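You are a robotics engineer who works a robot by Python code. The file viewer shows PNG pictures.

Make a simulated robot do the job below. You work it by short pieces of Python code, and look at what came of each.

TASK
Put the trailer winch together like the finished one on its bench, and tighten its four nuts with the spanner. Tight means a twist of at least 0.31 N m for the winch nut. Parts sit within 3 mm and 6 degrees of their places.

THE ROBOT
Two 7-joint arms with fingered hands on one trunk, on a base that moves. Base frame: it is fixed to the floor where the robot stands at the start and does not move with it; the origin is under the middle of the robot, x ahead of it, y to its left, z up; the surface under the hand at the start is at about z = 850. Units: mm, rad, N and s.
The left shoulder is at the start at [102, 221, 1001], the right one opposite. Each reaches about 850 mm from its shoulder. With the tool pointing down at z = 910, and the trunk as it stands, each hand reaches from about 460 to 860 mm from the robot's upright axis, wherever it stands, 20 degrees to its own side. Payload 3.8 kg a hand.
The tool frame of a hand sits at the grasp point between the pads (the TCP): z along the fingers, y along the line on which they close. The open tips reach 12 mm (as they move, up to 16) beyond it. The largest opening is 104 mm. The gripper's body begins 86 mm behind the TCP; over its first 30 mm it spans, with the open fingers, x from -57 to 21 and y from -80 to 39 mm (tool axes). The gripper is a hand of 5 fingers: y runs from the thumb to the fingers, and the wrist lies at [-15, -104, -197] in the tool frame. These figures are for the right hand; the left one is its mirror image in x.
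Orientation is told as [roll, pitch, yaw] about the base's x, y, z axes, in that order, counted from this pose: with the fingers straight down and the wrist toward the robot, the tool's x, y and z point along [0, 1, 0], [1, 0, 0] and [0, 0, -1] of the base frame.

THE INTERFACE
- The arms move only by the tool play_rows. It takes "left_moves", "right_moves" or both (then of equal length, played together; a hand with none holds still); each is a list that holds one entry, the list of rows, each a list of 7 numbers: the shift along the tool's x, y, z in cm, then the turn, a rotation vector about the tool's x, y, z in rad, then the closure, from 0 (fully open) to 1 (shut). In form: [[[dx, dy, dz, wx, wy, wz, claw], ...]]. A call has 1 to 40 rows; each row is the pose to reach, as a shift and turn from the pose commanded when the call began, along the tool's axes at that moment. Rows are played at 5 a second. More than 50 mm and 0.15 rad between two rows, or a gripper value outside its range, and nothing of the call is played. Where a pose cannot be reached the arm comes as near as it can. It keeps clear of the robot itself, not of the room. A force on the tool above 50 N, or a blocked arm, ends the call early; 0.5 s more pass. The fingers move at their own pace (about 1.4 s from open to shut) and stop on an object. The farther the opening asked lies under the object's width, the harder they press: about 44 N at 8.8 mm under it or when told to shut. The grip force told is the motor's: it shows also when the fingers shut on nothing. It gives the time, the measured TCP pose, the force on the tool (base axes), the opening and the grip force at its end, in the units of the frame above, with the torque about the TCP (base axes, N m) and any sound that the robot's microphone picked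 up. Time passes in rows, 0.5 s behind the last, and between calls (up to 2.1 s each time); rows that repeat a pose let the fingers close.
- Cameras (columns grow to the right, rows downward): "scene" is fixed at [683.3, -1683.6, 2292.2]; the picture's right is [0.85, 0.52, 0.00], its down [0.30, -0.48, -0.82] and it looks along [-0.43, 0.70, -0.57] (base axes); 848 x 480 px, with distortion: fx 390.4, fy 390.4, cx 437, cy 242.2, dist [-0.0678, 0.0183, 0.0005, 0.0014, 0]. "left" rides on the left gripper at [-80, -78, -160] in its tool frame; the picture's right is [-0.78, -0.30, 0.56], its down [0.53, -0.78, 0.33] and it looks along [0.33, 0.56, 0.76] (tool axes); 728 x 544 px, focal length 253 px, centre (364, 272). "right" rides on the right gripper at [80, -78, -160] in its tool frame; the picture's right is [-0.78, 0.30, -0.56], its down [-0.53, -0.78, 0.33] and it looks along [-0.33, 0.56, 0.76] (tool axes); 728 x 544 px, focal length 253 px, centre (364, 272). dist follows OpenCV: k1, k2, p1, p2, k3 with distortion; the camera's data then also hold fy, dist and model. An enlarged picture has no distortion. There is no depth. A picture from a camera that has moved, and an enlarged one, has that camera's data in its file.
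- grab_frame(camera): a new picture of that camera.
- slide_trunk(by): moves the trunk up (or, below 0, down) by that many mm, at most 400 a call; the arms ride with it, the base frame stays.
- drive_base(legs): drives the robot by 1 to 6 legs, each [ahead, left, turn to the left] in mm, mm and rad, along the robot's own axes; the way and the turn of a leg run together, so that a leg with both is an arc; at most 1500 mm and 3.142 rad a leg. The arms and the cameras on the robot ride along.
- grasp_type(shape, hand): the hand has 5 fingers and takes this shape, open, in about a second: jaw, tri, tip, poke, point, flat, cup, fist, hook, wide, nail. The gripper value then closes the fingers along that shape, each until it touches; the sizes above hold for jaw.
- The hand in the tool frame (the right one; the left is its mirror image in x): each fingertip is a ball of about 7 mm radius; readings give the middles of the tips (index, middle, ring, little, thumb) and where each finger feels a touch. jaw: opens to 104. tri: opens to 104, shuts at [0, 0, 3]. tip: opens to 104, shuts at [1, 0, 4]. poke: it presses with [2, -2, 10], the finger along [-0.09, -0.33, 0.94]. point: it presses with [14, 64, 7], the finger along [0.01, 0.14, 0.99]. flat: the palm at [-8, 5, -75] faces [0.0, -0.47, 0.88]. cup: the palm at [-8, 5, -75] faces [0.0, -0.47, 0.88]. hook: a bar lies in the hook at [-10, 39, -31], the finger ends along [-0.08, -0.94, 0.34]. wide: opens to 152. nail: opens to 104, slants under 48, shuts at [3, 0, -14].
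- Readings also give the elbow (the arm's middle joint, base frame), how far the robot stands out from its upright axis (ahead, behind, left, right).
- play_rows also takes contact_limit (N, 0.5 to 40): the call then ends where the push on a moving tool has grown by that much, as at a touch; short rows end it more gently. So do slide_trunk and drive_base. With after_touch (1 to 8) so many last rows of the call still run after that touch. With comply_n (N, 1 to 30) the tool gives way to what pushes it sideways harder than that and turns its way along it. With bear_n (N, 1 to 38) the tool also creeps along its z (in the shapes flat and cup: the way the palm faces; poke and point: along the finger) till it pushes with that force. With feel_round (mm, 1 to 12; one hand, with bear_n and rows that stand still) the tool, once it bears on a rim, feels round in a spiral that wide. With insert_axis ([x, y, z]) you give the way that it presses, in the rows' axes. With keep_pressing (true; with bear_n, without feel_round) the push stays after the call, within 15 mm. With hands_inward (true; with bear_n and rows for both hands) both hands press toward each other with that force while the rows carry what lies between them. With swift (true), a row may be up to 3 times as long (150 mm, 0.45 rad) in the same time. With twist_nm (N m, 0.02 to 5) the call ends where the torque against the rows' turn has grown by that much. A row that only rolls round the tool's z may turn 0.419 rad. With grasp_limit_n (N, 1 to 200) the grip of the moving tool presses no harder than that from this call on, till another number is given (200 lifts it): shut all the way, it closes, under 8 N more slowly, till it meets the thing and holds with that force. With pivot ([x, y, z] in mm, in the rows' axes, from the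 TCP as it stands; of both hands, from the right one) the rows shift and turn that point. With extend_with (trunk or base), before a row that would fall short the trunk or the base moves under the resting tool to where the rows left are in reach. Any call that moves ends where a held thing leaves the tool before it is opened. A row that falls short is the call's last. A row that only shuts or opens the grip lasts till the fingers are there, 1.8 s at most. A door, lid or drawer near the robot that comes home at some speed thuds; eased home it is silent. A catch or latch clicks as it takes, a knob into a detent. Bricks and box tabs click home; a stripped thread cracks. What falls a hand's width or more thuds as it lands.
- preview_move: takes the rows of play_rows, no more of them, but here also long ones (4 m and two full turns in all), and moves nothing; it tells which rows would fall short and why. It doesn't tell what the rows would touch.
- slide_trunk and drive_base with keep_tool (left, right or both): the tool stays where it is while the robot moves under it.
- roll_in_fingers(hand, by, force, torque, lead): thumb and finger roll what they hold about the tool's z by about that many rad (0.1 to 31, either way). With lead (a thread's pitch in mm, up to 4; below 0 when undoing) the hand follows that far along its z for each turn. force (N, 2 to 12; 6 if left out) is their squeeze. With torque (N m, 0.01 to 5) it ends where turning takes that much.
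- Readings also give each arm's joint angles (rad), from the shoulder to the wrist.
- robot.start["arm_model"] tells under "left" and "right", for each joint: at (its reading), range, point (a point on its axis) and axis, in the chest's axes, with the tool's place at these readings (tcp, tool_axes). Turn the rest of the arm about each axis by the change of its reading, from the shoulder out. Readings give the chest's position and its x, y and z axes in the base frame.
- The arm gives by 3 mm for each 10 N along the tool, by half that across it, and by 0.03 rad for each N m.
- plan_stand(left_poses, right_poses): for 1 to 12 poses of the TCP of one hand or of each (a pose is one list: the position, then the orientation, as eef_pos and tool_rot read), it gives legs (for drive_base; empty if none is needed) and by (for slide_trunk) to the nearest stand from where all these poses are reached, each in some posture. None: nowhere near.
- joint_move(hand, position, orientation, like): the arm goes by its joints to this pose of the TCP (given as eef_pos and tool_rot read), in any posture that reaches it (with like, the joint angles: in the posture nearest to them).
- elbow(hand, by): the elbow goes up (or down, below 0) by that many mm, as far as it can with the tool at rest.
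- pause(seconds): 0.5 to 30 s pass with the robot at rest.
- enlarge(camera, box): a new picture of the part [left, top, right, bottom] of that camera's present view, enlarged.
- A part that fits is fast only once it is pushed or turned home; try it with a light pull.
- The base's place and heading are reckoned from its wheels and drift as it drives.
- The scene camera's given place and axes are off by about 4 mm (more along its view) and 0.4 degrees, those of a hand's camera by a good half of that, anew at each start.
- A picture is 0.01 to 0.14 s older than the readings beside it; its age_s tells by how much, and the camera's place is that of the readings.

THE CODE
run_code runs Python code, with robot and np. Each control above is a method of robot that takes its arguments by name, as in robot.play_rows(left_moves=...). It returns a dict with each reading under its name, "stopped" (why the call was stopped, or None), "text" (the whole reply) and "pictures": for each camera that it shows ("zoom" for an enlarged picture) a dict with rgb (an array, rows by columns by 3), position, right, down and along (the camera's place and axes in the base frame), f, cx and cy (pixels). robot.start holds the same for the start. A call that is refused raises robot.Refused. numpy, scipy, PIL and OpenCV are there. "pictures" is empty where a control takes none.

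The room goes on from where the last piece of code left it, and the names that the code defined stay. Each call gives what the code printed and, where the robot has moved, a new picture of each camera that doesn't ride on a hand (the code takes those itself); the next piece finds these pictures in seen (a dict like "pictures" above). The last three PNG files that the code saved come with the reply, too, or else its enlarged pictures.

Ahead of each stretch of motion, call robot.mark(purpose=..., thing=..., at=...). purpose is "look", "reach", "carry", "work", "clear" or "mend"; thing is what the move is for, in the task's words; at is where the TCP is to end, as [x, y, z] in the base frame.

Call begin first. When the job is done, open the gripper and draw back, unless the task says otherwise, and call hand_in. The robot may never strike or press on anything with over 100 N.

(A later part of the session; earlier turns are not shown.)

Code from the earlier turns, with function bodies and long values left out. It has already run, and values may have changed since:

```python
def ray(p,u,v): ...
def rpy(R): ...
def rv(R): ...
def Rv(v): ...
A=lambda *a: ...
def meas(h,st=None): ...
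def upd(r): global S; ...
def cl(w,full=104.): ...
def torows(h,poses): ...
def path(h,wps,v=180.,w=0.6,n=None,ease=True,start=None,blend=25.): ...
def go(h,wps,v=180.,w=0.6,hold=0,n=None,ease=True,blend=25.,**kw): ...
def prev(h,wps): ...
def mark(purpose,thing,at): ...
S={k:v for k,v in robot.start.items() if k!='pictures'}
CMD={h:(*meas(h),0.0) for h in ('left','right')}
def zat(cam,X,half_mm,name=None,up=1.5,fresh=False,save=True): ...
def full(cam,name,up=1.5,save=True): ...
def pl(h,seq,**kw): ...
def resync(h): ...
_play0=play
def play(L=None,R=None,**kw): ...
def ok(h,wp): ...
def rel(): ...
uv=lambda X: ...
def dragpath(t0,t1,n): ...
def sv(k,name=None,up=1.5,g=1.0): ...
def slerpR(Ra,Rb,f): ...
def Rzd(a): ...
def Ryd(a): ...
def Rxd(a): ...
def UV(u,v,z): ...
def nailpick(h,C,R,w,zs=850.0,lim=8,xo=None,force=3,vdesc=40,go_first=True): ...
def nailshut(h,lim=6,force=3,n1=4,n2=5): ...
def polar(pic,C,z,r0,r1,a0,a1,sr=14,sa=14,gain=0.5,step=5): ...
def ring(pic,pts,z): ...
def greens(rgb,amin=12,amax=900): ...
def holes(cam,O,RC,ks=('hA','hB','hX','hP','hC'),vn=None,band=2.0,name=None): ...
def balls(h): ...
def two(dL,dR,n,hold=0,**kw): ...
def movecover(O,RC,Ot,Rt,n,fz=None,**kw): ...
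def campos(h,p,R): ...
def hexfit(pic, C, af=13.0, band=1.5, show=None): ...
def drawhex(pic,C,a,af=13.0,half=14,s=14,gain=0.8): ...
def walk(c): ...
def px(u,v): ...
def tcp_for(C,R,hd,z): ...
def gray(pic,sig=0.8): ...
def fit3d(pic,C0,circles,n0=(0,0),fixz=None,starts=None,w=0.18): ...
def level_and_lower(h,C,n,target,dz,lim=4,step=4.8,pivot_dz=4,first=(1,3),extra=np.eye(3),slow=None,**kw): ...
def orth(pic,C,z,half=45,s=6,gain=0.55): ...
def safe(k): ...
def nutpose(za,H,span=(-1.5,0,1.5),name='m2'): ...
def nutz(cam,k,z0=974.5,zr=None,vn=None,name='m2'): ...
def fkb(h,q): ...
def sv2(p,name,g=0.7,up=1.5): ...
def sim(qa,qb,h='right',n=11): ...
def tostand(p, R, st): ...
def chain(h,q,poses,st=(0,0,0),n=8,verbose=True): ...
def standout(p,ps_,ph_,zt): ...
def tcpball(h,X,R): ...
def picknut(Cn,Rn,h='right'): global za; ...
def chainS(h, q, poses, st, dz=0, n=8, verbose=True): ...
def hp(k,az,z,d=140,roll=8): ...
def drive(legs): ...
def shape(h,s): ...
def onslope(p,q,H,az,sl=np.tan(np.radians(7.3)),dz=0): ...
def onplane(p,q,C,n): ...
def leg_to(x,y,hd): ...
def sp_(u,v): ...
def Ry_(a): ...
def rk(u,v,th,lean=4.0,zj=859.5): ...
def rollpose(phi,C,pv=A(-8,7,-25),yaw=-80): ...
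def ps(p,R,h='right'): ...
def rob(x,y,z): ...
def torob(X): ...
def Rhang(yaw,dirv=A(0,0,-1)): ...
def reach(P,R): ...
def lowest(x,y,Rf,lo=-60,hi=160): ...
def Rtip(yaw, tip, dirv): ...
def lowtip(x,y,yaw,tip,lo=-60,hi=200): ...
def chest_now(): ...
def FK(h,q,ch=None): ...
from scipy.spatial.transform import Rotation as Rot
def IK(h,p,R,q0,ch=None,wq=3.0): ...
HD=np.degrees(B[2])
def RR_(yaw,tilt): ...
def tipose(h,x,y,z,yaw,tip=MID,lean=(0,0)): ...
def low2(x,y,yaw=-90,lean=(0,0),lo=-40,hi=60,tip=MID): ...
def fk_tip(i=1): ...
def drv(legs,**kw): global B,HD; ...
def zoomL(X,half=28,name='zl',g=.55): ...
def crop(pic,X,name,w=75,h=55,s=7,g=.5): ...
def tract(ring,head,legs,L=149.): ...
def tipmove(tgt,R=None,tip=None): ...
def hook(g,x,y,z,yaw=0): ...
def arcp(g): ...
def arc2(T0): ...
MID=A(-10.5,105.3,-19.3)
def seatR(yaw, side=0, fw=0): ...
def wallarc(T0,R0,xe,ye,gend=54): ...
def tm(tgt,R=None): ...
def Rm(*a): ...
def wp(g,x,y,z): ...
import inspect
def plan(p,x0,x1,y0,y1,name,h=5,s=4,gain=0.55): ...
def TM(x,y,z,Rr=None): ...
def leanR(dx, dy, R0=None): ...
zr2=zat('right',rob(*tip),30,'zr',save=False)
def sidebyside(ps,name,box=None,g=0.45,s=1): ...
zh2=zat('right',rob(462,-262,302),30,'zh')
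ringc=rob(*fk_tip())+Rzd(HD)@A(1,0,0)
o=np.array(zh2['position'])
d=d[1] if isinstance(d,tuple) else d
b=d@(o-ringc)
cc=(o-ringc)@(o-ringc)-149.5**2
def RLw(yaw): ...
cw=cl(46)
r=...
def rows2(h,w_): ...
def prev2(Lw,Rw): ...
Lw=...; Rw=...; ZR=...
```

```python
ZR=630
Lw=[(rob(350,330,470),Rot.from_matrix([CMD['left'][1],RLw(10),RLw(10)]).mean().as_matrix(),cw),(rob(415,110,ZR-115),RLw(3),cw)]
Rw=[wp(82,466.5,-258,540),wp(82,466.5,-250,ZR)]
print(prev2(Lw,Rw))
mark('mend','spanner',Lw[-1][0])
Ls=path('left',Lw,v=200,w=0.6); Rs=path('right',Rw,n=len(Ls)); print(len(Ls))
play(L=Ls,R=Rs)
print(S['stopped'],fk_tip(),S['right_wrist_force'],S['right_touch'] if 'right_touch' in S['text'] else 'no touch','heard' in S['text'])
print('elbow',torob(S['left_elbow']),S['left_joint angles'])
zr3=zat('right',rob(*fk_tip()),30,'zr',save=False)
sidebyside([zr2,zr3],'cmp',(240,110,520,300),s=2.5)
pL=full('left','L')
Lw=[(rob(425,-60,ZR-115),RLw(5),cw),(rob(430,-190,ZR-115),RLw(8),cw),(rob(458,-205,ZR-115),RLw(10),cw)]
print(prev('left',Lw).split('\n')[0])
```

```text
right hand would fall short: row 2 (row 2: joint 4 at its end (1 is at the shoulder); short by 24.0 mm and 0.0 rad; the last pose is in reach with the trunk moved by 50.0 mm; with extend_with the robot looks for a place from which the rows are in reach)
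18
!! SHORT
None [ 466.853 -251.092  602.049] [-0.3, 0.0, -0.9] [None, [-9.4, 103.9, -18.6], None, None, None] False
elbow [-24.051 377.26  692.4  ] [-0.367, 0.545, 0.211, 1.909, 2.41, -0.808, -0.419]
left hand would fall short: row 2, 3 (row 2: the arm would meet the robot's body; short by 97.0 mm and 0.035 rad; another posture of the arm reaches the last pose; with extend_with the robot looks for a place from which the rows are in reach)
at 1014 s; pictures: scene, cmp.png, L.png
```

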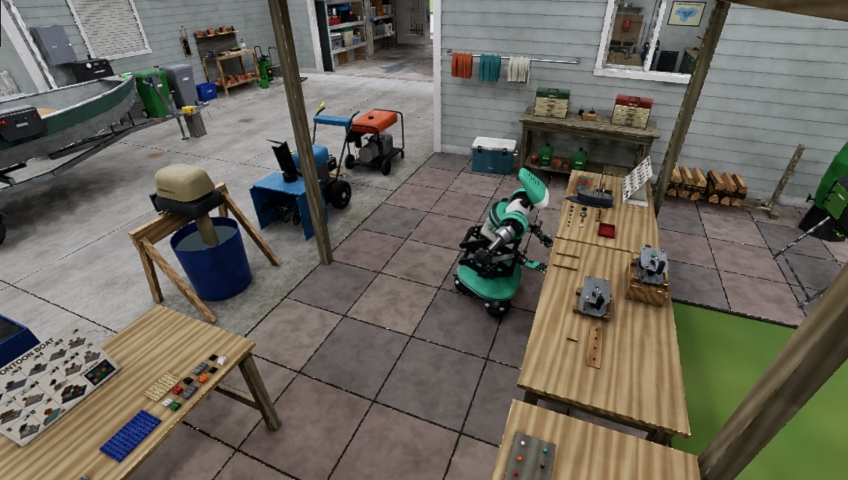

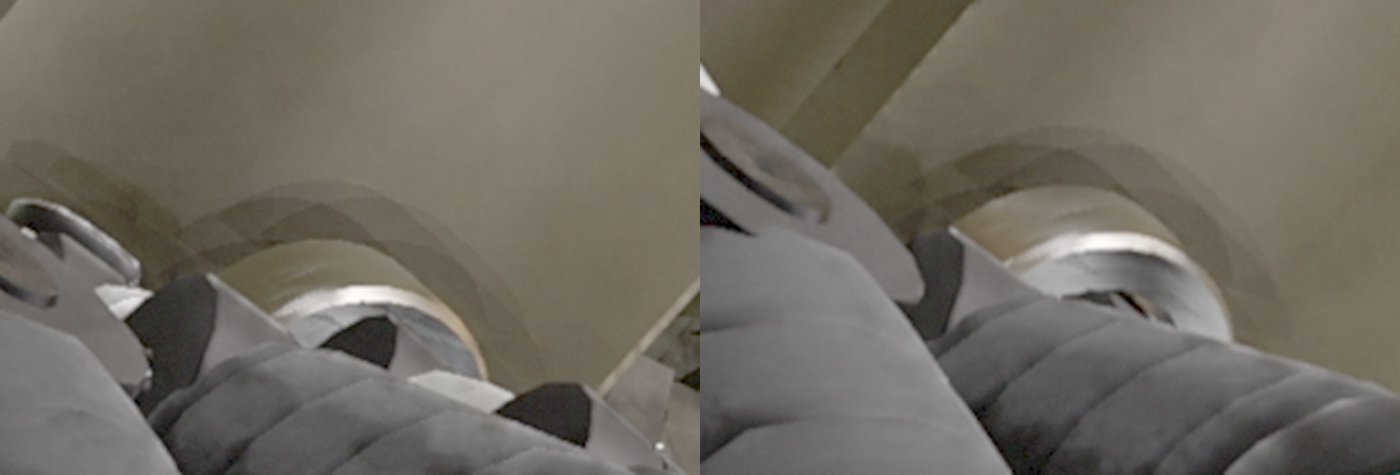

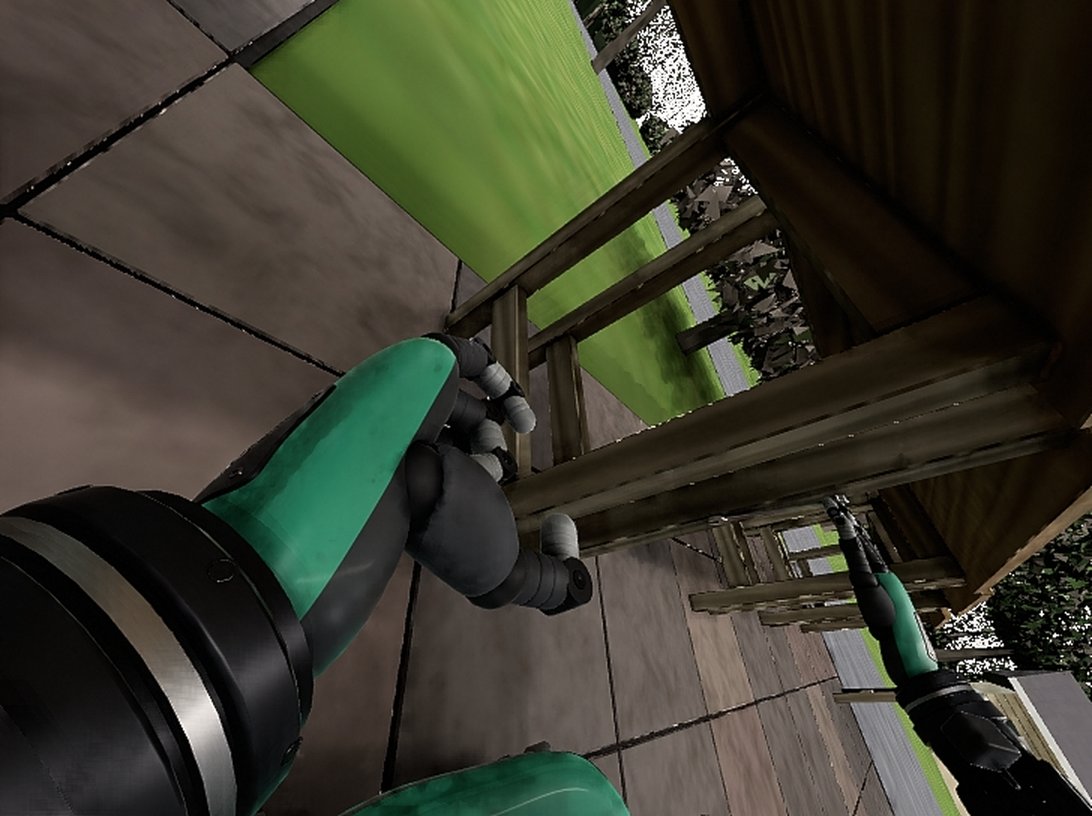

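```python
print(S['right_fingertips'],S['right_joint angles'],S['trunk travel left (down, up)'])
p,R,c=CMD['right']; print(torob(p+R@MID), np.degrees(rv((R@wp(82,0,0,0)[1].T))))
zl=zoomL(rob(*fk_tip()),14,'zl')
zl2=zoomL(rob(468,-250,530),85,'zl2')
```

```text
[[11.4, 90.6, -18.1], [-10.6, 103.7, -16.4], [-31.9, 98.4, -23.9], [-55.1, 75.8, -37.1], [39.5, 57.1, -47.4]] [-0.38, 0.915, -0.454, 2.51, -1.272, -1.155, 1.707] [0.0, 456.0]
[ 466.501 -251.95   606.292] [-0.014 -0.062 -0.015]
at 1014 s; pictures: zl.png, zl2.png
```

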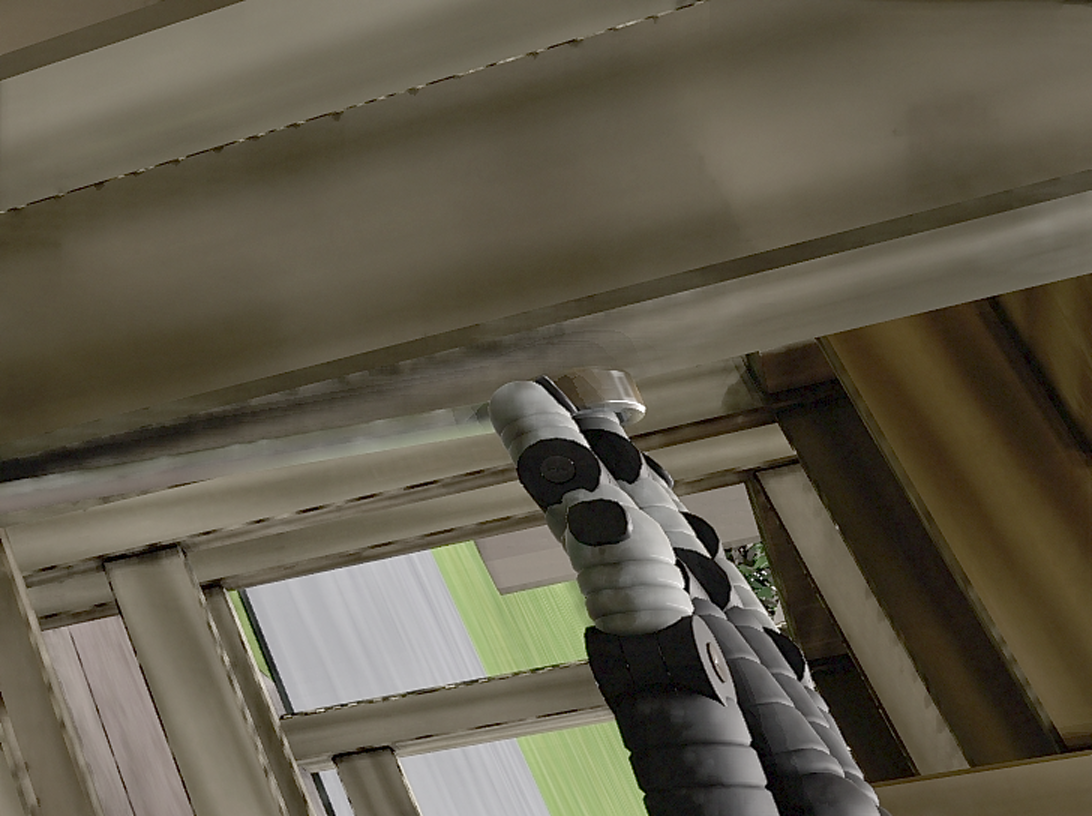

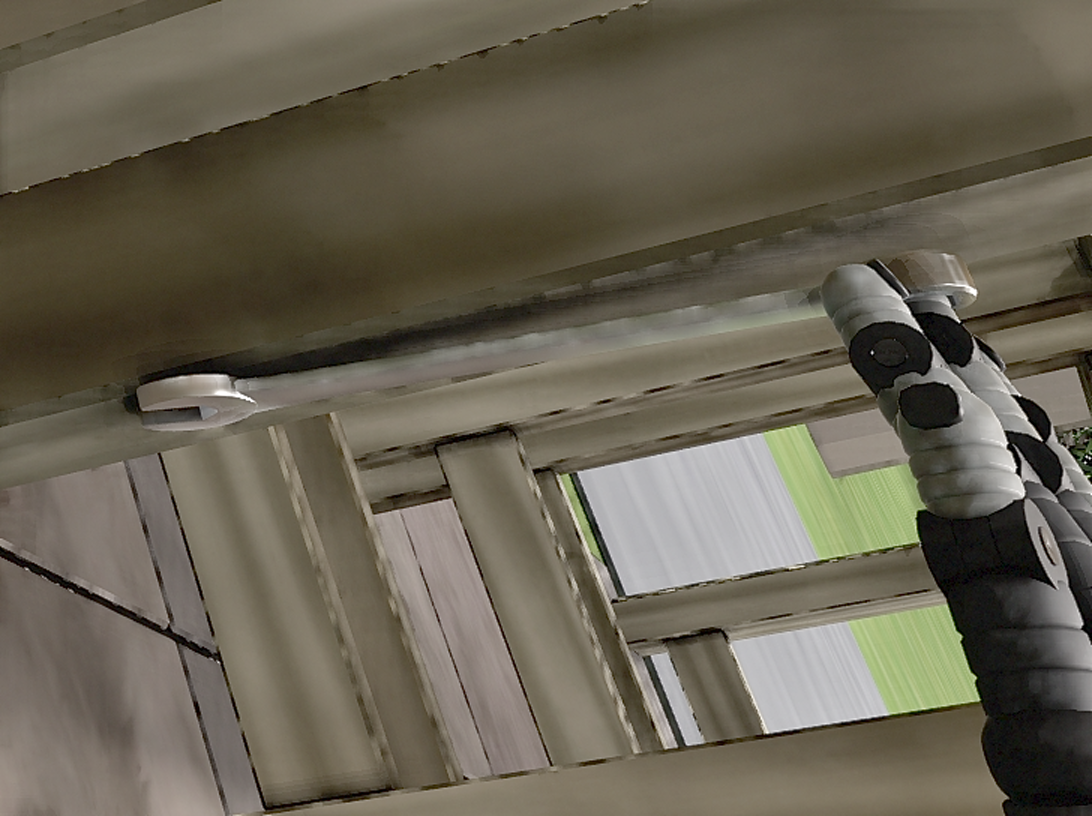

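```python
mark('mend','spanner',CMD['left'][0])
r=robot.elbow(hand='left',by=60); upd(r)
print(S['stopped'],'elbow',torob(S['left_elbow']),S['left_joint angles'],fk_tip())
ZG=602-115
for yaw in (0,8,15):
    Lw=[(rob(425,-60,ZG),RLw(yaw),cw),(rob(430,-190,ZG),RLw(yaw),cw),(rob(458,-205,ZG),RLw(yaw),cw),(rob(468,-222,ZG),RLw(yaw),cw)]
    print(yaw,prev('left',Lw).split('\n')[0])
```

```text
None elbow [  8.953 435.628 729.9  ] [-0.415, 0.817, 0.073, 1.908, 2.85, -0.686, -0.738] [ 464.494 -249.451  620.325]
0 left hand would fall short: row 2, 3, 4 (row 2: the arm would meet the robot's body; short by 41.0 mm and 0.0 rad; another posture of the arm reaches the last pose; with extend_with the robot looks for a place from which the rows are in reach)
8 left hand would fall short: row 2, 3, 4 (row 2: the arm would meet the robot's body; short by 118.0 mm and 0.0 rad; another posture of the arm reaches the last pose; with extend_with the robot looks for a place from which the rows are in reach)
15 left hand would fall short: row 1, 2, 3, 4 (row 1: the arm would meet the robot's body; short by 34.0 mm and 0.035 rad; the last pose is in reach with the trunk moved by 50.0 mm; with extend_with the robot looks for a place from which the rows are in reach)
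at 1016 s; pictures: scene
```

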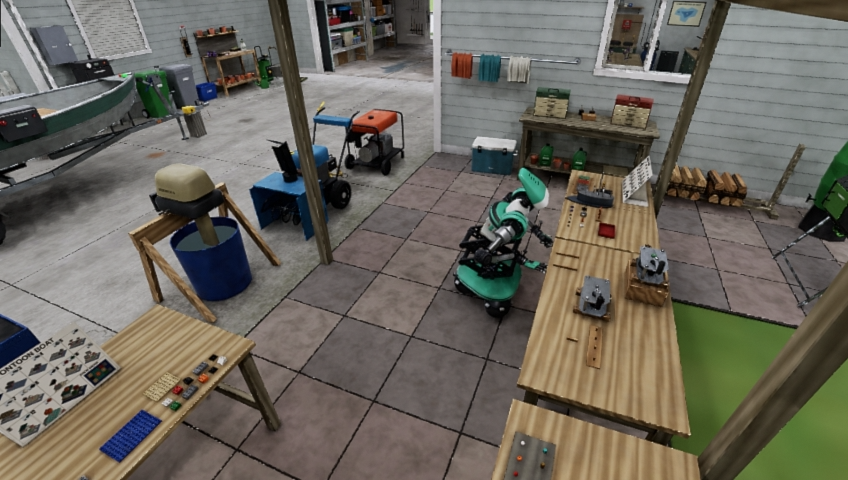

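```python
print(S['text'])
p,R,c=CMD['right']; print(torob(p+R@MID),c)
zl=zoomL(rob(*fk_tip()),14,'zl')
zl2=zoomL(rob(468,-250,550),85,'zl2')
```

```text
time: 1015.1
left_eef_pos: [103.1, 954.7, 494.4]
left_tool_rot: [-1.504, 0.202, 0.322]
left_wrist_force: [-0.4, 0.7, -0.2]
left_wrist_torque: [0.0, -0.01, -0.02]
left_gripper_width: 43.8
left_gripper_force: 0.0
left_shape: nail
left_fingertips: [[-0.6, 29.7, -13.8], [8.7, -3.9, -48.0], [25.5, -7.5, -55.6], [37.3, -7.6, -62.3], [-0.3, -30.1, -14.1]]
left_joint angles: [-0.415, 0.817, 0.073, 1.908, 2.85, -0.686, -0.738]
left_elbow: [-305.7, 1111.7, 729.9]
left hand out of reach, approached as far as the arm can: row 1
right_eef_pos: [191.2, 528.4, 527.2]
right_tool_rot: [-0.02, -0.638, -0.047]
right_wrist_force: [0.3, -0.1, -1.3]
right_wrist_torque: [0.03, -0.02, 0.02]
right_gripper_width: 0.0
right_gripper_force: 0.0
right_shape: flat
right_fingertips: [[11.2, 93.7, -21.4], [-9.9, 112.4, -32.4], [-31.9, 98.4, -23.9], [-55.1, 75.8, -37.1], [39.5, 57.1, -47.4]]
right_touch: [-, [-10.2, 112.9, -34.4], -, -, -]
right_joint angles: [-0.38, 0.915, -0.454, 2.51, -1.274, -1.155, 1.707]
right_elbow: [-141.9, 245.2, 734.9]
trunk travel left (down, up): [0.0, 456.0]
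robot x, y, heading: [-238.8, 681.0, 0.174]
stands out: [474.0, 367.0, 508.0, 519.0]
chest position: [-121.5, 700.3, 891.0]
chest axes: [[0.8462, 0.1481, -0.5119], [-0.1724, 0.985, 0.0], [0.5042, 0.0882, 0.8591]]
[ 466.501 -251.95   606.292] 0.0
at 1019 s; pictures: zl.png, zl2.png
```

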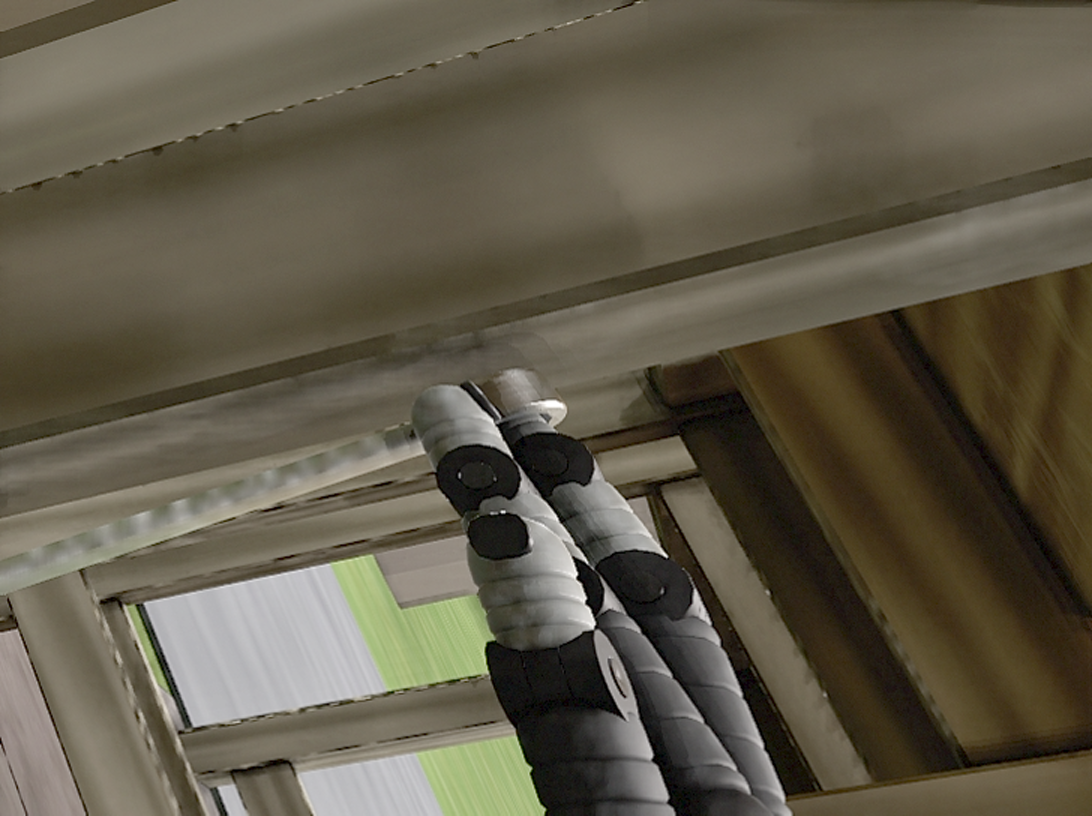

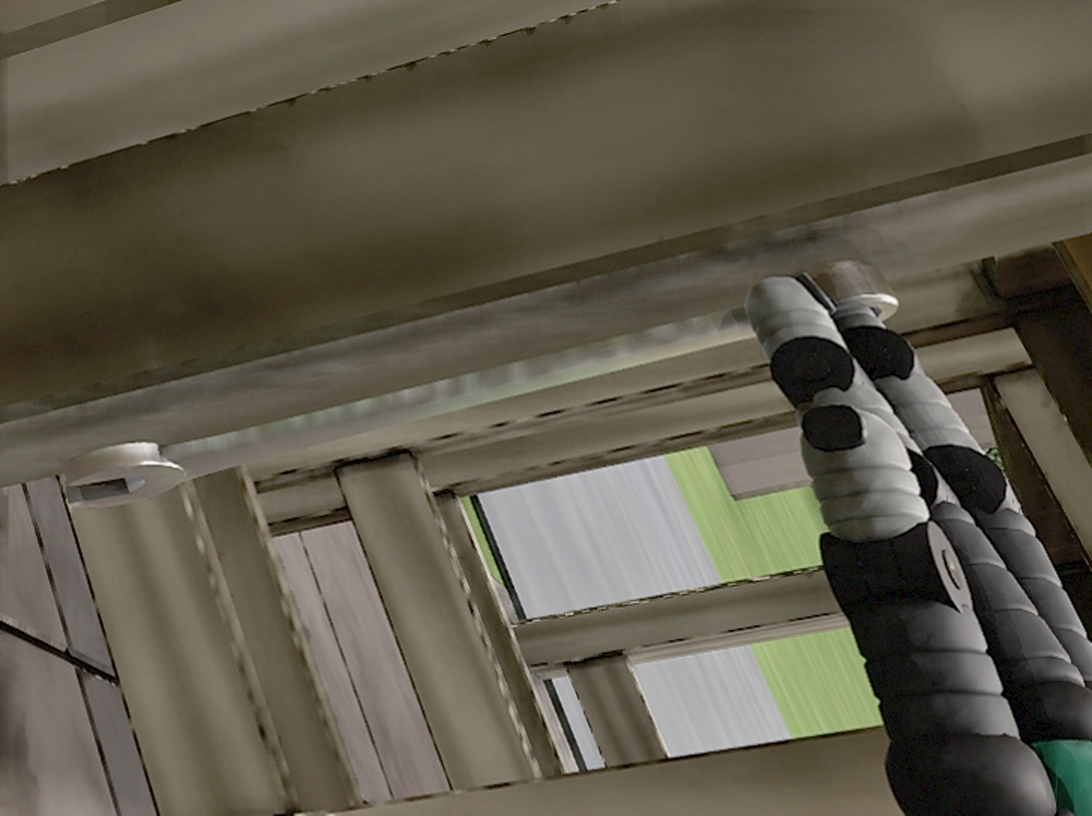

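```python
w_=wp(82,469.6,-252,597)
mark('mend','spanner',w_[0])
pl('right',[wp(82,468.5,-252,602),w_,w_])
print(S['stopped'],fk_tip(),S['right_wrist_force'],S['right_fingertips'][:2],S['right_touch'],'heard' in S['text'])
upd(robot.pause(seconds=0.5))
print(fk_tip(),S['right_wrist_force'],S['right_fingertips'][:2],S['right_touch'])
zl=zoomL(rob(*fk_tip()),14,'zl')
zl2=zoomL(rob(468,-250,530),85,'zl2')
```

```text
None [ 470.589 -252.159  597.936] [0.2, -0.5, -1.8] [[11.4, 92.9, -21.1], [-11.0, 106.1, -20.3]] [None, [-11.5, 107.3, -21.3], None, None, None] False
[ 471.406 -251.022  597.294] [0.0, 0.1, -0.9] [[11.4, 92.9, -21.1], [-9.7, 105.7, -19.2]] [None, [-9.9, 106.5, -22.4], None, None, None]
at 1022 s; pictures: scene, zl.png, zl2.png
```

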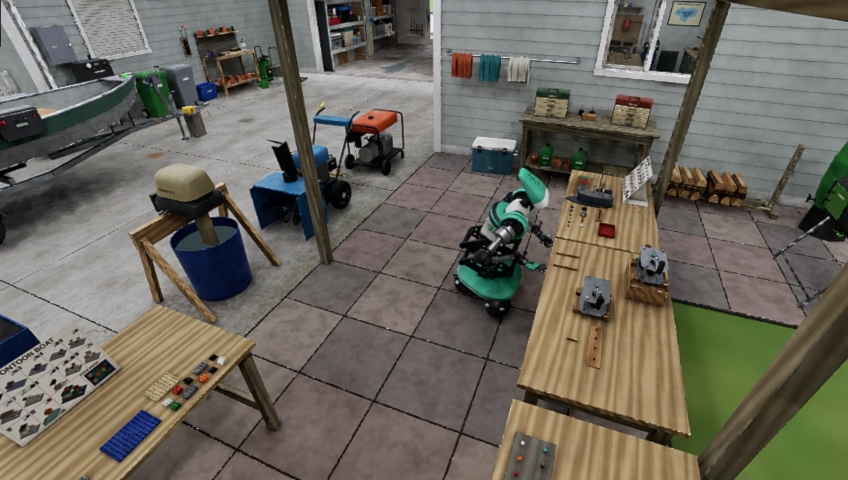

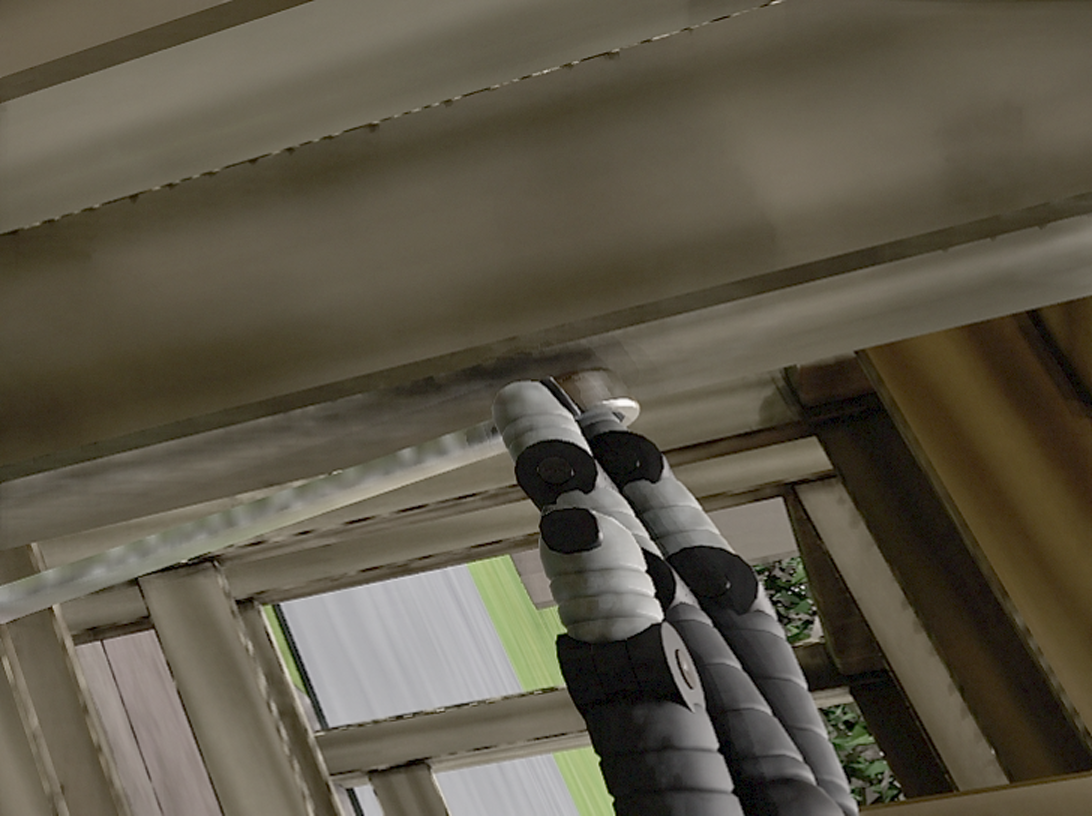

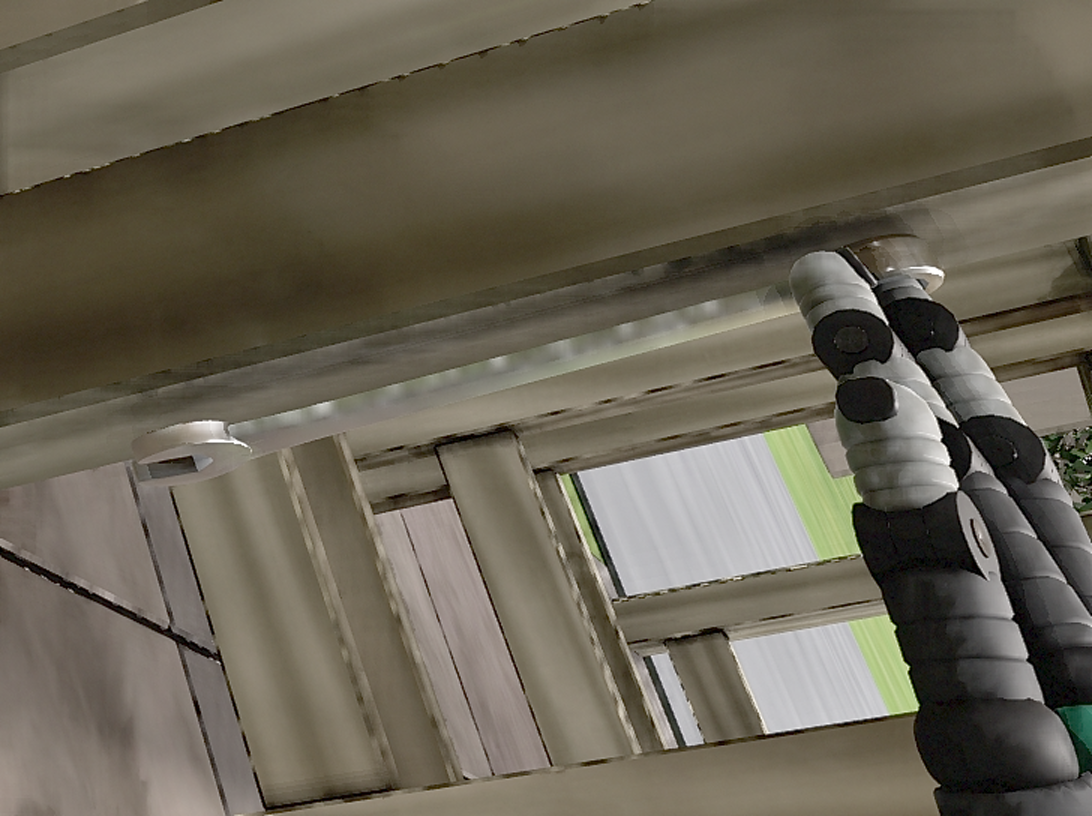

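```python
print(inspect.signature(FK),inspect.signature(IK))
qL=np.array(S['left_joint angles'])
p_,R_,pts=FK('left',qL); print(p_,S['left_eef_pos'],np.round([torob(x) for x in pts]))
rng=np.array(robot.start['arm_model']['left']['range'])
from scipy.optimize import least_squares
def fam(h,p,R,q0,j3s):
    out=[];q=q0.copy()
    for j3 in j3s:
        def f(x):
            qq=np.insert(x,2,j3); a,b,_=FK(h,qq)
            return np.r_[(a-p)/100,rv(b.T@R)]
        s=least_squares(f,np.delete(q,2)); q=np.insert(s.x,2,j3)
        out.append((q.copy(),s.cost))
    return out
for yaw in (0,12):
  for q,cst in fam('left',rob(468,-222,485),RLw(yaw),qL,np.arange(0.1,-1.9,-0.25)):
    _,_,pts=FK('left',q); print(yaw,q.round(2),round(cst,4),'elbow',torob(pts[3]).round())
```

```text
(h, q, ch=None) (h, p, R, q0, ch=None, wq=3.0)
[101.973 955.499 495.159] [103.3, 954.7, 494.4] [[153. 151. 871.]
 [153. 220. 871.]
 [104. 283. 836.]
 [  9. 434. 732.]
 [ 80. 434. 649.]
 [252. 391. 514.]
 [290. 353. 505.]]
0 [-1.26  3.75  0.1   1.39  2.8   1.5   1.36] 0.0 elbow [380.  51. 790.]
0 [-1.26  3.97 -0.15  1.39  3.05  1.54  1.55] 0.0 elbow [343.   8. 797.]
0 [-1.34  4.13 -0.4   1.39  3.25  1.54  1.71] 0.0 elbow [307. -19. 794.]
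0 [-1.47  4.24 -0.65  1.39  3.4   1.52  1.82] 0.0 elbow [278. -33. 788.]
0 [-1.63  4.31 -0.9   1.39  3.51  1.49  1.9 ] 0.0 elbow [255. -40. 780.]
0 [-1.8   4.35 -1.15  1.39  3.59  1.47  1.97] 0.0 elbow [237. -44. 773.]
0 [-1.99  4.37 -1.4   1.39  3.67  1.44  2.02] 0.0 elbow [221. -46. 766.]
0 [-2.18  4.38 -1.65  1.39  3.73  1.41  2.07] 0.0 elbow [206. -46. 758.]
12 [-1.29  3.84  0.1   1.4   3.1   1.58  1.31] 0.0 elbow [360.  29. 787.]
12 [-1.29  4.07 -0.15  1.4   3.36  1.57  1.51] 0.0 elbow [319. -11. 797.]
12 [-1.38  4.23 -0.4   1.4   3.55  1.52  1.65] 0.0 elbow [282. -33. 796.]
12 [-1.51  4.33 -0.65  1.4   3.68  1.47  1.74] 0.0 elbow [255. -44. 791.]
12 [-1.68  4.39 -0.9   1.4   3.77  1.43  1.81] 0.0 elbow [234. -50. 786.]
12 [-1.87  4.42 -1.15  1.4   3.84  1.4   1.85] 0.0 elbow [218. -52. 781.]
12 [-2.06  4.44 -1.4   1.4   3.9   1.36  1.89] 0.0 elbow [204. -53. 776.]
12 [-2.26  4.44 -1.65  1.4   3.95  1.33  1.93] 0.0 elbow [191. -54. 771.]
at 1022 s; pictures: none, as the robot has not moved
```

```python
def sols(h,p,R,n=60,seed=0,ch=None):
    rg=np.array(robot.start['arm_model'][h]['range']); rs=np.random.RandomState(seed); out=[]
    for k in range(n):
        q0=rg[:,0]+(0.1+0.8*rs.rand(7))*(rg[:,1]-rg[:,0])
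        def f(q):
            a,b,_=FK(h,q,ch); return np.r_[(a-p)/100,rv(b.T@R),1e-4*(q-q0)]
        s=least_squares(f,q0,bounds=(rg[:,0],rg[:,1]),max_nfev=60)
        if np.abs(s.fun[:6]).max()<0.005: out.append(s.x)
    return out
so=sols('left',rob(468,-222,485),RLw(8))
L_=[(torob(FK('left',q)[2][3]),q) for q in so]
for e,q in sorted(L_,key=lambda t:(t[1][5]>0,t[0][0])): print(e.round(),q.round(2))
```

```text
[ 76.  96. 616.] [ 0.14 -0.4  -0.36  1.4   1.83 -0.51 -0.86]
[ 77.  99. 615.] [ 0.14 -0.39 -0.37  1.4   1.85 -0.5  -0.87]
[ 89. 134. 597.] [ 0.22 -0.25 -0.52  1.4   2.16 -0.37 -1.01]
[100. 153. 590.] [ 0.26 -0.17 -0.61  1.4   2.41 -0.31 -1.16]
[100. 153. 590.] [ 0.26 -0.17 -0.61  1.4   2.41 -0.31 -1.16]
[113. 172. 584.] [ 0.32 -0.1  -0.7   1.4   2.74 -0.27 -1.4 ]
[114. 172. 584.] [ 0.32 -0.1  -0.7   1.4   2.75 -0.27 -1.41]
[140. 199. 578.] [ 0.43  0.01 -0.86  1.4  -2.86 -0.26 -1.92]
[141. 200. 578.] [ 0.43  0.01 -0.86  1.4  -2.85 -0.26 -1.93]
[154. 210. 577.] [ 0.48  0.05 -0.93  1.4  -2.59 -0.29 -2.12]
[155. 211. 577.] [ 0.48  0.05 -0.94  1.4  -2.57 -0.29 -2.14]
[157. 212. 577.] [ 0.49  0.06 -0.95  1.4  -2.54 -0.29 -2.16]
[159. 214. 577.] [ 0.5   0.06 -0.96  1.4  -2.5  -0.3  -2.19]
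[164. 217. 578.] [ 0.52  0.08 -0.99  1.4  -2.42 -0.31 -2.24]
[170. 221. 578.] [ 0.54  0.09 -1.02  1.4  -2.33 -0.33 -2.3 ]
[177. 225. 578.] [ 0.57  0.11 -1.05  1.4  -2.25 -0.35 -2.35]
[178. 226. 578.] [ 0.57  0.11 -1.06  1.4  -2.24 -0.35 -2.36]
[180. 227. 579.] [ 0.58  0.11 -1.07  1.4  -2.22 -0.36 -2.37]
[186. 230. 579.] [ 0.6   0.13 -1.1   1.4  -2.14 -0.38 -2.41]
[218. 243. 585.] [ 0.73  0.18 -1.27  1.4  -1.88 -0.49 -2.53]
[244. 249. 593.] [ 0.83  0.2  -1.4   1.4  -1.72 -0.58 -2.58]
[244. 249. 593.] [ 0.84  0.2  -1.4   1.4  -1.72 -0.58 -2.58]
[265. 252. 601.] [ 0.92  0.21 -1.52  1.4  -1.6  -0.66 -2.59]
[294. 251. 615.] [ 1.05  0.21 -1.68  1.4  -1.46 -0.77 -2.58]
[308. 249. 623.] [ 1.11  0.2  -1.76  1.4  -1.4  -0.83 -2.57]
[313. 248. 626.] [ 1.13  0.19 -1.78  1.4  -1.38 -0.85 -2.57]
[ 77.  98. 615.] [ 0.14 -0.39 -0.37  1.4  -1.3   0.51  2.27]
[ 80. 112. 608.] [ 0.17 -0.34 -0.43  1.4  -1.19  0.45  2.24]
[ 97. 148. 592.] [ 0.25 -0.19 -0.59  1.4  -0.81  0.33  2.03]
[101. 155. 589.] [ 0.27 -0.17 -0.62  1.4  -0.71  0.31  1.96]
[105. 160. 588.] [ 0.28 -0.15 -0.64  1.4  -0.62  0.3   1.9 ]
[109. 165. 586.] [ 0.3  -0.12 -0.67  1.4  -0.52  0.28  1.83]
[116. 175. 583.] [ 0.33 -0.09 -0.72  1.4  -0.32  0.26  1.68]
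[131. 191. 580.] [ 0.39 -0.02 -0.81  1.4   0.07  0.26  1.38]
[133. 193. 579.] [ 0.4  -0.02 -0.82  1.4   0.12  0.26  1.35]
[142. 201. 578.] [ 0.43  0.01 -0.87  1.4   0.32  0.26  1.19]
[148. 206. 578.] [ 0.46  0.03 -0.9   1.4   0.44  0.27  1.1 ]
[149. 207. 578.] [ 0.46  0.04 -0.91  1.4   0.47  0.28  1.08]
[161. 215. 577.] [ 0.51  0.07 -0.97  1.4   0.67  0.3   0.93]
[163. 216. 577.] [ 0.51  0.07 -0.98  1.4   0.7   0.31  0.91]
[164. 217. 577.] [ 0.52  0.07 -0.98  1.4   0.71  0.31  0.9 ]
[164. 217. 577.] [ 0.52  0.08 -0.99  1.4   0.72  0.31  0.9 ]
[172. 222. 578.] [ 0.55  0.1  -1.03  1.4   0.84  0.34  0.82]
[183. 228. 579.] [ 0.59  0.12 -1.08  1.4   0.96  0.37  0.75]
[183. 228. 579.] [ 0.59  0.12 -1.09  1.4   0.97  0.37  0.75]
[206. 239. 583.] [ 0.68  0.16 -1.2   1.4   1.17  0.45  0.64]
[222. 244. 587.] [ 0.75  0.18 -1.29  1.4   1.3   0.5   0.6 ]
[225. 245. 587.] [ 0.76  0.18 -1.3   1.4   1.31  0.51  0.59]
[234. 247. 590.] [ 0.8   0.19 -1.35  1.4   1.37  0.55  0.58]
[273. 252. 605.] [ 0.96  0.21 -1.56  1.4   1.58  0.69  0.55]
[297. 251. 617.] [ 1.07  0.21 -1.7   1.4   1.69  0.79  0.56]
at 1022 s; pictures: none, as the robot has not moved
```

```python
def ikq(h,p,R,q0,w=1e-3):
    rg=np.array(robot.start['arm_model'][h]['range'])
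    def f(q):
        a,b,_=FK(h,q); return np.r_[(a-p)/100,rv(b.T@R),w*(q-q0)]
    return least_squares(f,np.clip(q0,rg[:,0]+1e-3,rg[:,1]-1e-3),bounds=(rg[:,0],rg[:,1])).x
HP=np.array([[0,40,0],[-15,40,5],[25,40,5],[0,55,-40],[-21,50,-75],[57,45,-80],[57,39,-116],[-21,39,-116],[0,-40,10],[-80,-78,-140],[15,-50,-200]],float)
def legclr(p,R):
    P_=np.array([torob(p+R@h_) for h_ in HP]); out=[]
    for y0_,y1_ in ((-93,-33),(-292,-236)):
        dx=np.maximum(477-P_[:,0],0); dy=np.maximum(np.maximum(y0_-P_[:,1],P_[:,1]-y1_),0)
        out.append(np.hypot(dx,dy).min())
    return np.round(out)
ZG=598-115
qs=ikq('left',rob(400,-60,ZG),RLw(0),A(0.5,0.4,-1.0,1.7,1.5,0.6,0.6))
print(qs.round(2),torob(FK('left',qs)[2][3]).round())
qL=np.array(S['left_joint angles'])
seqL=[]
for t in np.linspace(0,1,13)[1:]:
    q=qL+(qs-qL)*t; a,b,pts=FK('left',q); seqL.append((a,b,cw)); print(torob(a).round(),q.round(2)[4:],legclr(a,b))
tail=[(rob(415,-160,ZG),RLw(5),cw),(rob(455,-205,ZG),RLw(10),cw),(rob(468,-222,ZG),RLw(10),cw)]
for w_ in tail: print(legclr(w_[0],w_[1]))
print(prev('left',seqL+tail).split('\n')[0])
```

```text
[ 0.74  0.76 -1.41  1.79  1.03  0.59  0.99] [205. 400. 645.]
[383. 180. 465.] [ 2.7  -0.58 -0.59] [218. 418.]
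[384. 151. 438.] [ 2.54 -0.47 -0.45] [188. 388.]
[387. 124. 416.] [ 2.39 -0.37 -0.31] [162. 361.]
[392. 100. 400.] [ 2.24 -0.26 -0.16] [138. 337.]
[399.  78. 389.] [ 2.09 -0.15 -0.02] [115. 315.]
[408.  57. 385.] [ 1.94 -0.05  0.13] [ 93. 293.]
[417.  37. 388.] [1.78 0.06 0.27] [ 72. 272.]
[425.  16. 397.] [1.63 0.16 0.41] [ 50. 251.]
[429.  -4. 413.] [1.48 0.27 0.56] [ 29. 231.]
[427. -25. 434.] [1.33 0.38 0.7 ] [ 10. 210.]
[418. -44. 458.] [1.18 0.48 0.85] [ 18. 190.]
[400. -60. 483.] [1.03 0.59 0.99] [ 26. 175.]
[19. 78.]
[ 4. 33.]
[ 8. 16.]
left hand would fall short: row 13, 14, 15 (row 13: the arm would meet the robot's body; short by 67.0 mm and 0.07 rad; another posture of the arm reaches the last pose; with extend_with the robot looks for a place from which the rows are in reach)
at 1022 s; pictures: scene
```

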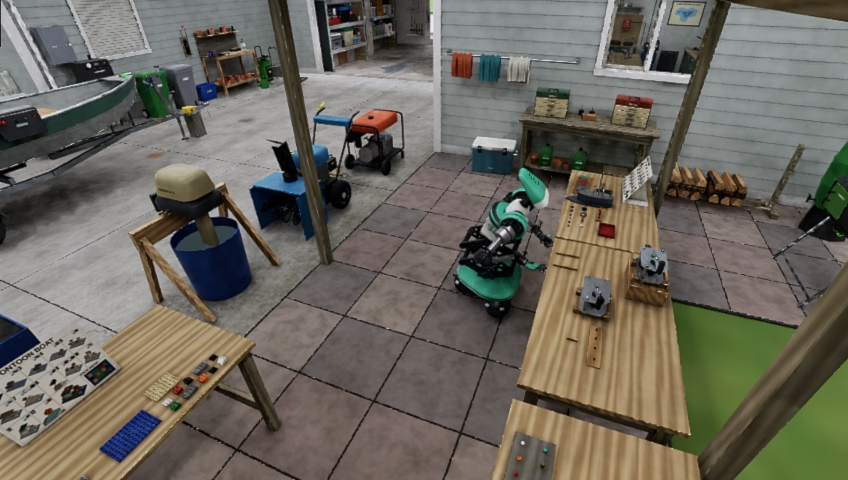

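```python
qs=ikq('left',rob(385,30,ZG),RLw(0),A(0.9,0.9,-1.7,1.8,1.5,0.7,0.8))
print(qs.round(2),torob(FK('left',qs)[2][3]).round())
for t in np.linspace(0,1,11):
    q=qL+(qs-qL)*t; a,b,pts=FK('left',q); print(torob(a).round(),torob(pts[3]).round(),legclr(a,b))
```

```text
[ 1.05  0.99 -1.81  1.84  1.1   0.86  1.08] [237. 449. 707.]
[383. 211. 495.] [  9. 434. 732.] [250. 450.]
[386. 165. 458.] [ 30. 434. 712.] [202. 402.]
[389. 127. 428.] [ 54. 434. 696.] [163. 363.]
[393.  97. 405.] [ 78. 434. 685.] [134. 333.]
[400.  75. 391.] [103. 434. 677.] [112. 311.]
[409.  59. 386.] [129. 435. 673.] [ 95. 295.]
[417.  47. 390.] [153. 437. 673.] [ 82. 282.]
[423.  38. 405.] [177. 439. 677.] [ 71. 272.]
[421.  31. 427.] [199. 442. 684.] [ 64. 266.]
[408.  27. 454.] [219. 445. 694.] [ 64. 262.]
[385.  30. 483.] [237. 449. 707.] [ 78. 266.]
at 1022 s; pictures: none, as the robot has not moved
```

```python
pt=rob(380,60,440); Rt=RLw(0)@Rv(A(0,np.radians(0),0))
qs=ikq('left',pt,Rt,A(0.95,0.95,-1.75,1.7,1.5,0.8,0.9))
print(qs.round(2),torob(FK('left',qs)[2][3]).round())
print(np.min([legclr(*FK('left',qL+(qs-qL)*t)[:2])[0] for t in np.linspace(0,1,11)]),np.min([FK('left',qL+(qs-qL)*t)[0][2] for t in np.linspace(0,1,11)]))
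print(rpy(meas('left')[1]) if True else '',S['left_tool_rot'])
mark('mend','spanner',pt)
try:
    r=robot.joint_move(hand='left',position=[float(x) for x in pt],orientation=[float(x) for x in rpy(Rt)],like=[float(x) for x in qs]); upd(r)
    resync('left') if len(inspect.signature(resync).parameters) else resync()
    print(S['stopped'],S['left_joint angles'],torob(S['left_elbow']),torob(S['left_eef_pos']),CMD['left'])
    print(fk_tip(),S['right_touch'] if 'right_touch' in S['text'] else 'no touch','heard' in S['text'])
    tail=[(rob(400,-60,ZG),RLw(5),cw),(rob(415,-160,ZG),RLw(10),cw),(rob(450,-205,ZG),RLw(13),cw),(rob(462,-222,ZG),RLw(13),cw)]
    print(prev('left',tail).split('\n')[0])
except robot.Refused as e: print('refused',e)
```

```text
[ 1.07  0.94 -1.91  1.66  1.05  1.    1.18] [244. 439. 698.]
91.0 344.49335281388903
[-1.504  0.202  0.322] [-1.504, 0.202, 0.322]
None [1.019, 0.956, -1.847, 1.667, 1.011, 0.977, 1.192] [234.274 439.782 696.1  ] [379.078  60.385 440.9  ] (array([124.85, 806.  , 440.  ]), array([[ 0.   ,  0.985,  0.173],
       [ 0.   ,  0.173, -0.985],
       [-1.   ,  0.   ,  0.   ]]), 0.5576923076923077)
[ 470.953 -251.724  597.549] [None, [-10.9, 105.5, -22.3], None, None, None] False
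every row is in reach
at 1027 s; pictures: scene
```

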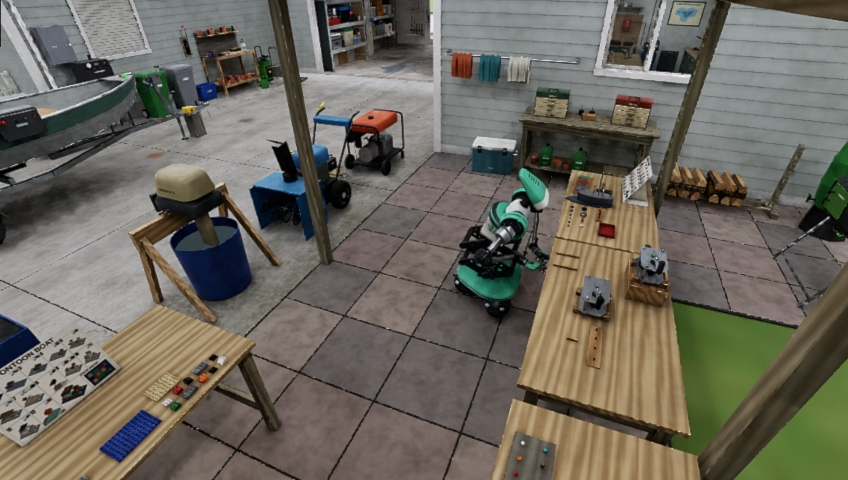

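```python
shape('left','tri'); CMD['left']=(CMD['left'][0],CMD['left'][1],0.0)
cw=cl(42)
tail=[(rob(385,-60,ZG-5),RLw(6),cw),(rob(405,-160,ZG),RLw(12),cw),(rob(448,-200,ZG),RLw(13),cw)]
print([legclr(w_[0],w_[1]) for w_ in path('left',tail,n=8)])
assert ok('left',tail)
mark('mend','spanner',tail[-1][0])
go('left',tail,v=150,w=0.6)
print(S['stopped'],torob(S['left_eef_pos']),S['left_fingertips'],S['left_wrist_force'],torob(S['left_elbow']))
print(fk_tip(),S['right_fingertips'][:2],S['right_touch'] if 'right_touch' in S['text'] else 'no touch','heard' in S['text'])
pL=full('left','L'); pR=full('right','R')
zl=zoomL(rob(*fk_tip()),20,'zl')
```

```text
[array([ 95., 285.]), array([ 70., 252.]), array([ 53., 210.]), array([ 39., 167.]), array([ 32., 122.]), array([28., 78.]), array([15., 48.]), array([17., 40.])]
None [ 447.075 -199.715  481.5  ] [[-9.2, 27.9, 3.9], [9.6, 28.4, 2.9], [25.5, -7.6, -54.9], [36.5, -8.7, -61.7], [-0.2, -28.2, 3.6]] [-0.4, -0.8, -0.4] [243.484 269.212 594.5  ]
[ 471.785 -251.934  597.261] [[11.4, 92.9, -21.1], [-10.5, 106.2, -18.9]] [None, [-10.5, 106.5, -20.8], None, None, None] False
at 1035 s; pictures: scene, L.png, R.png, zl.png
```

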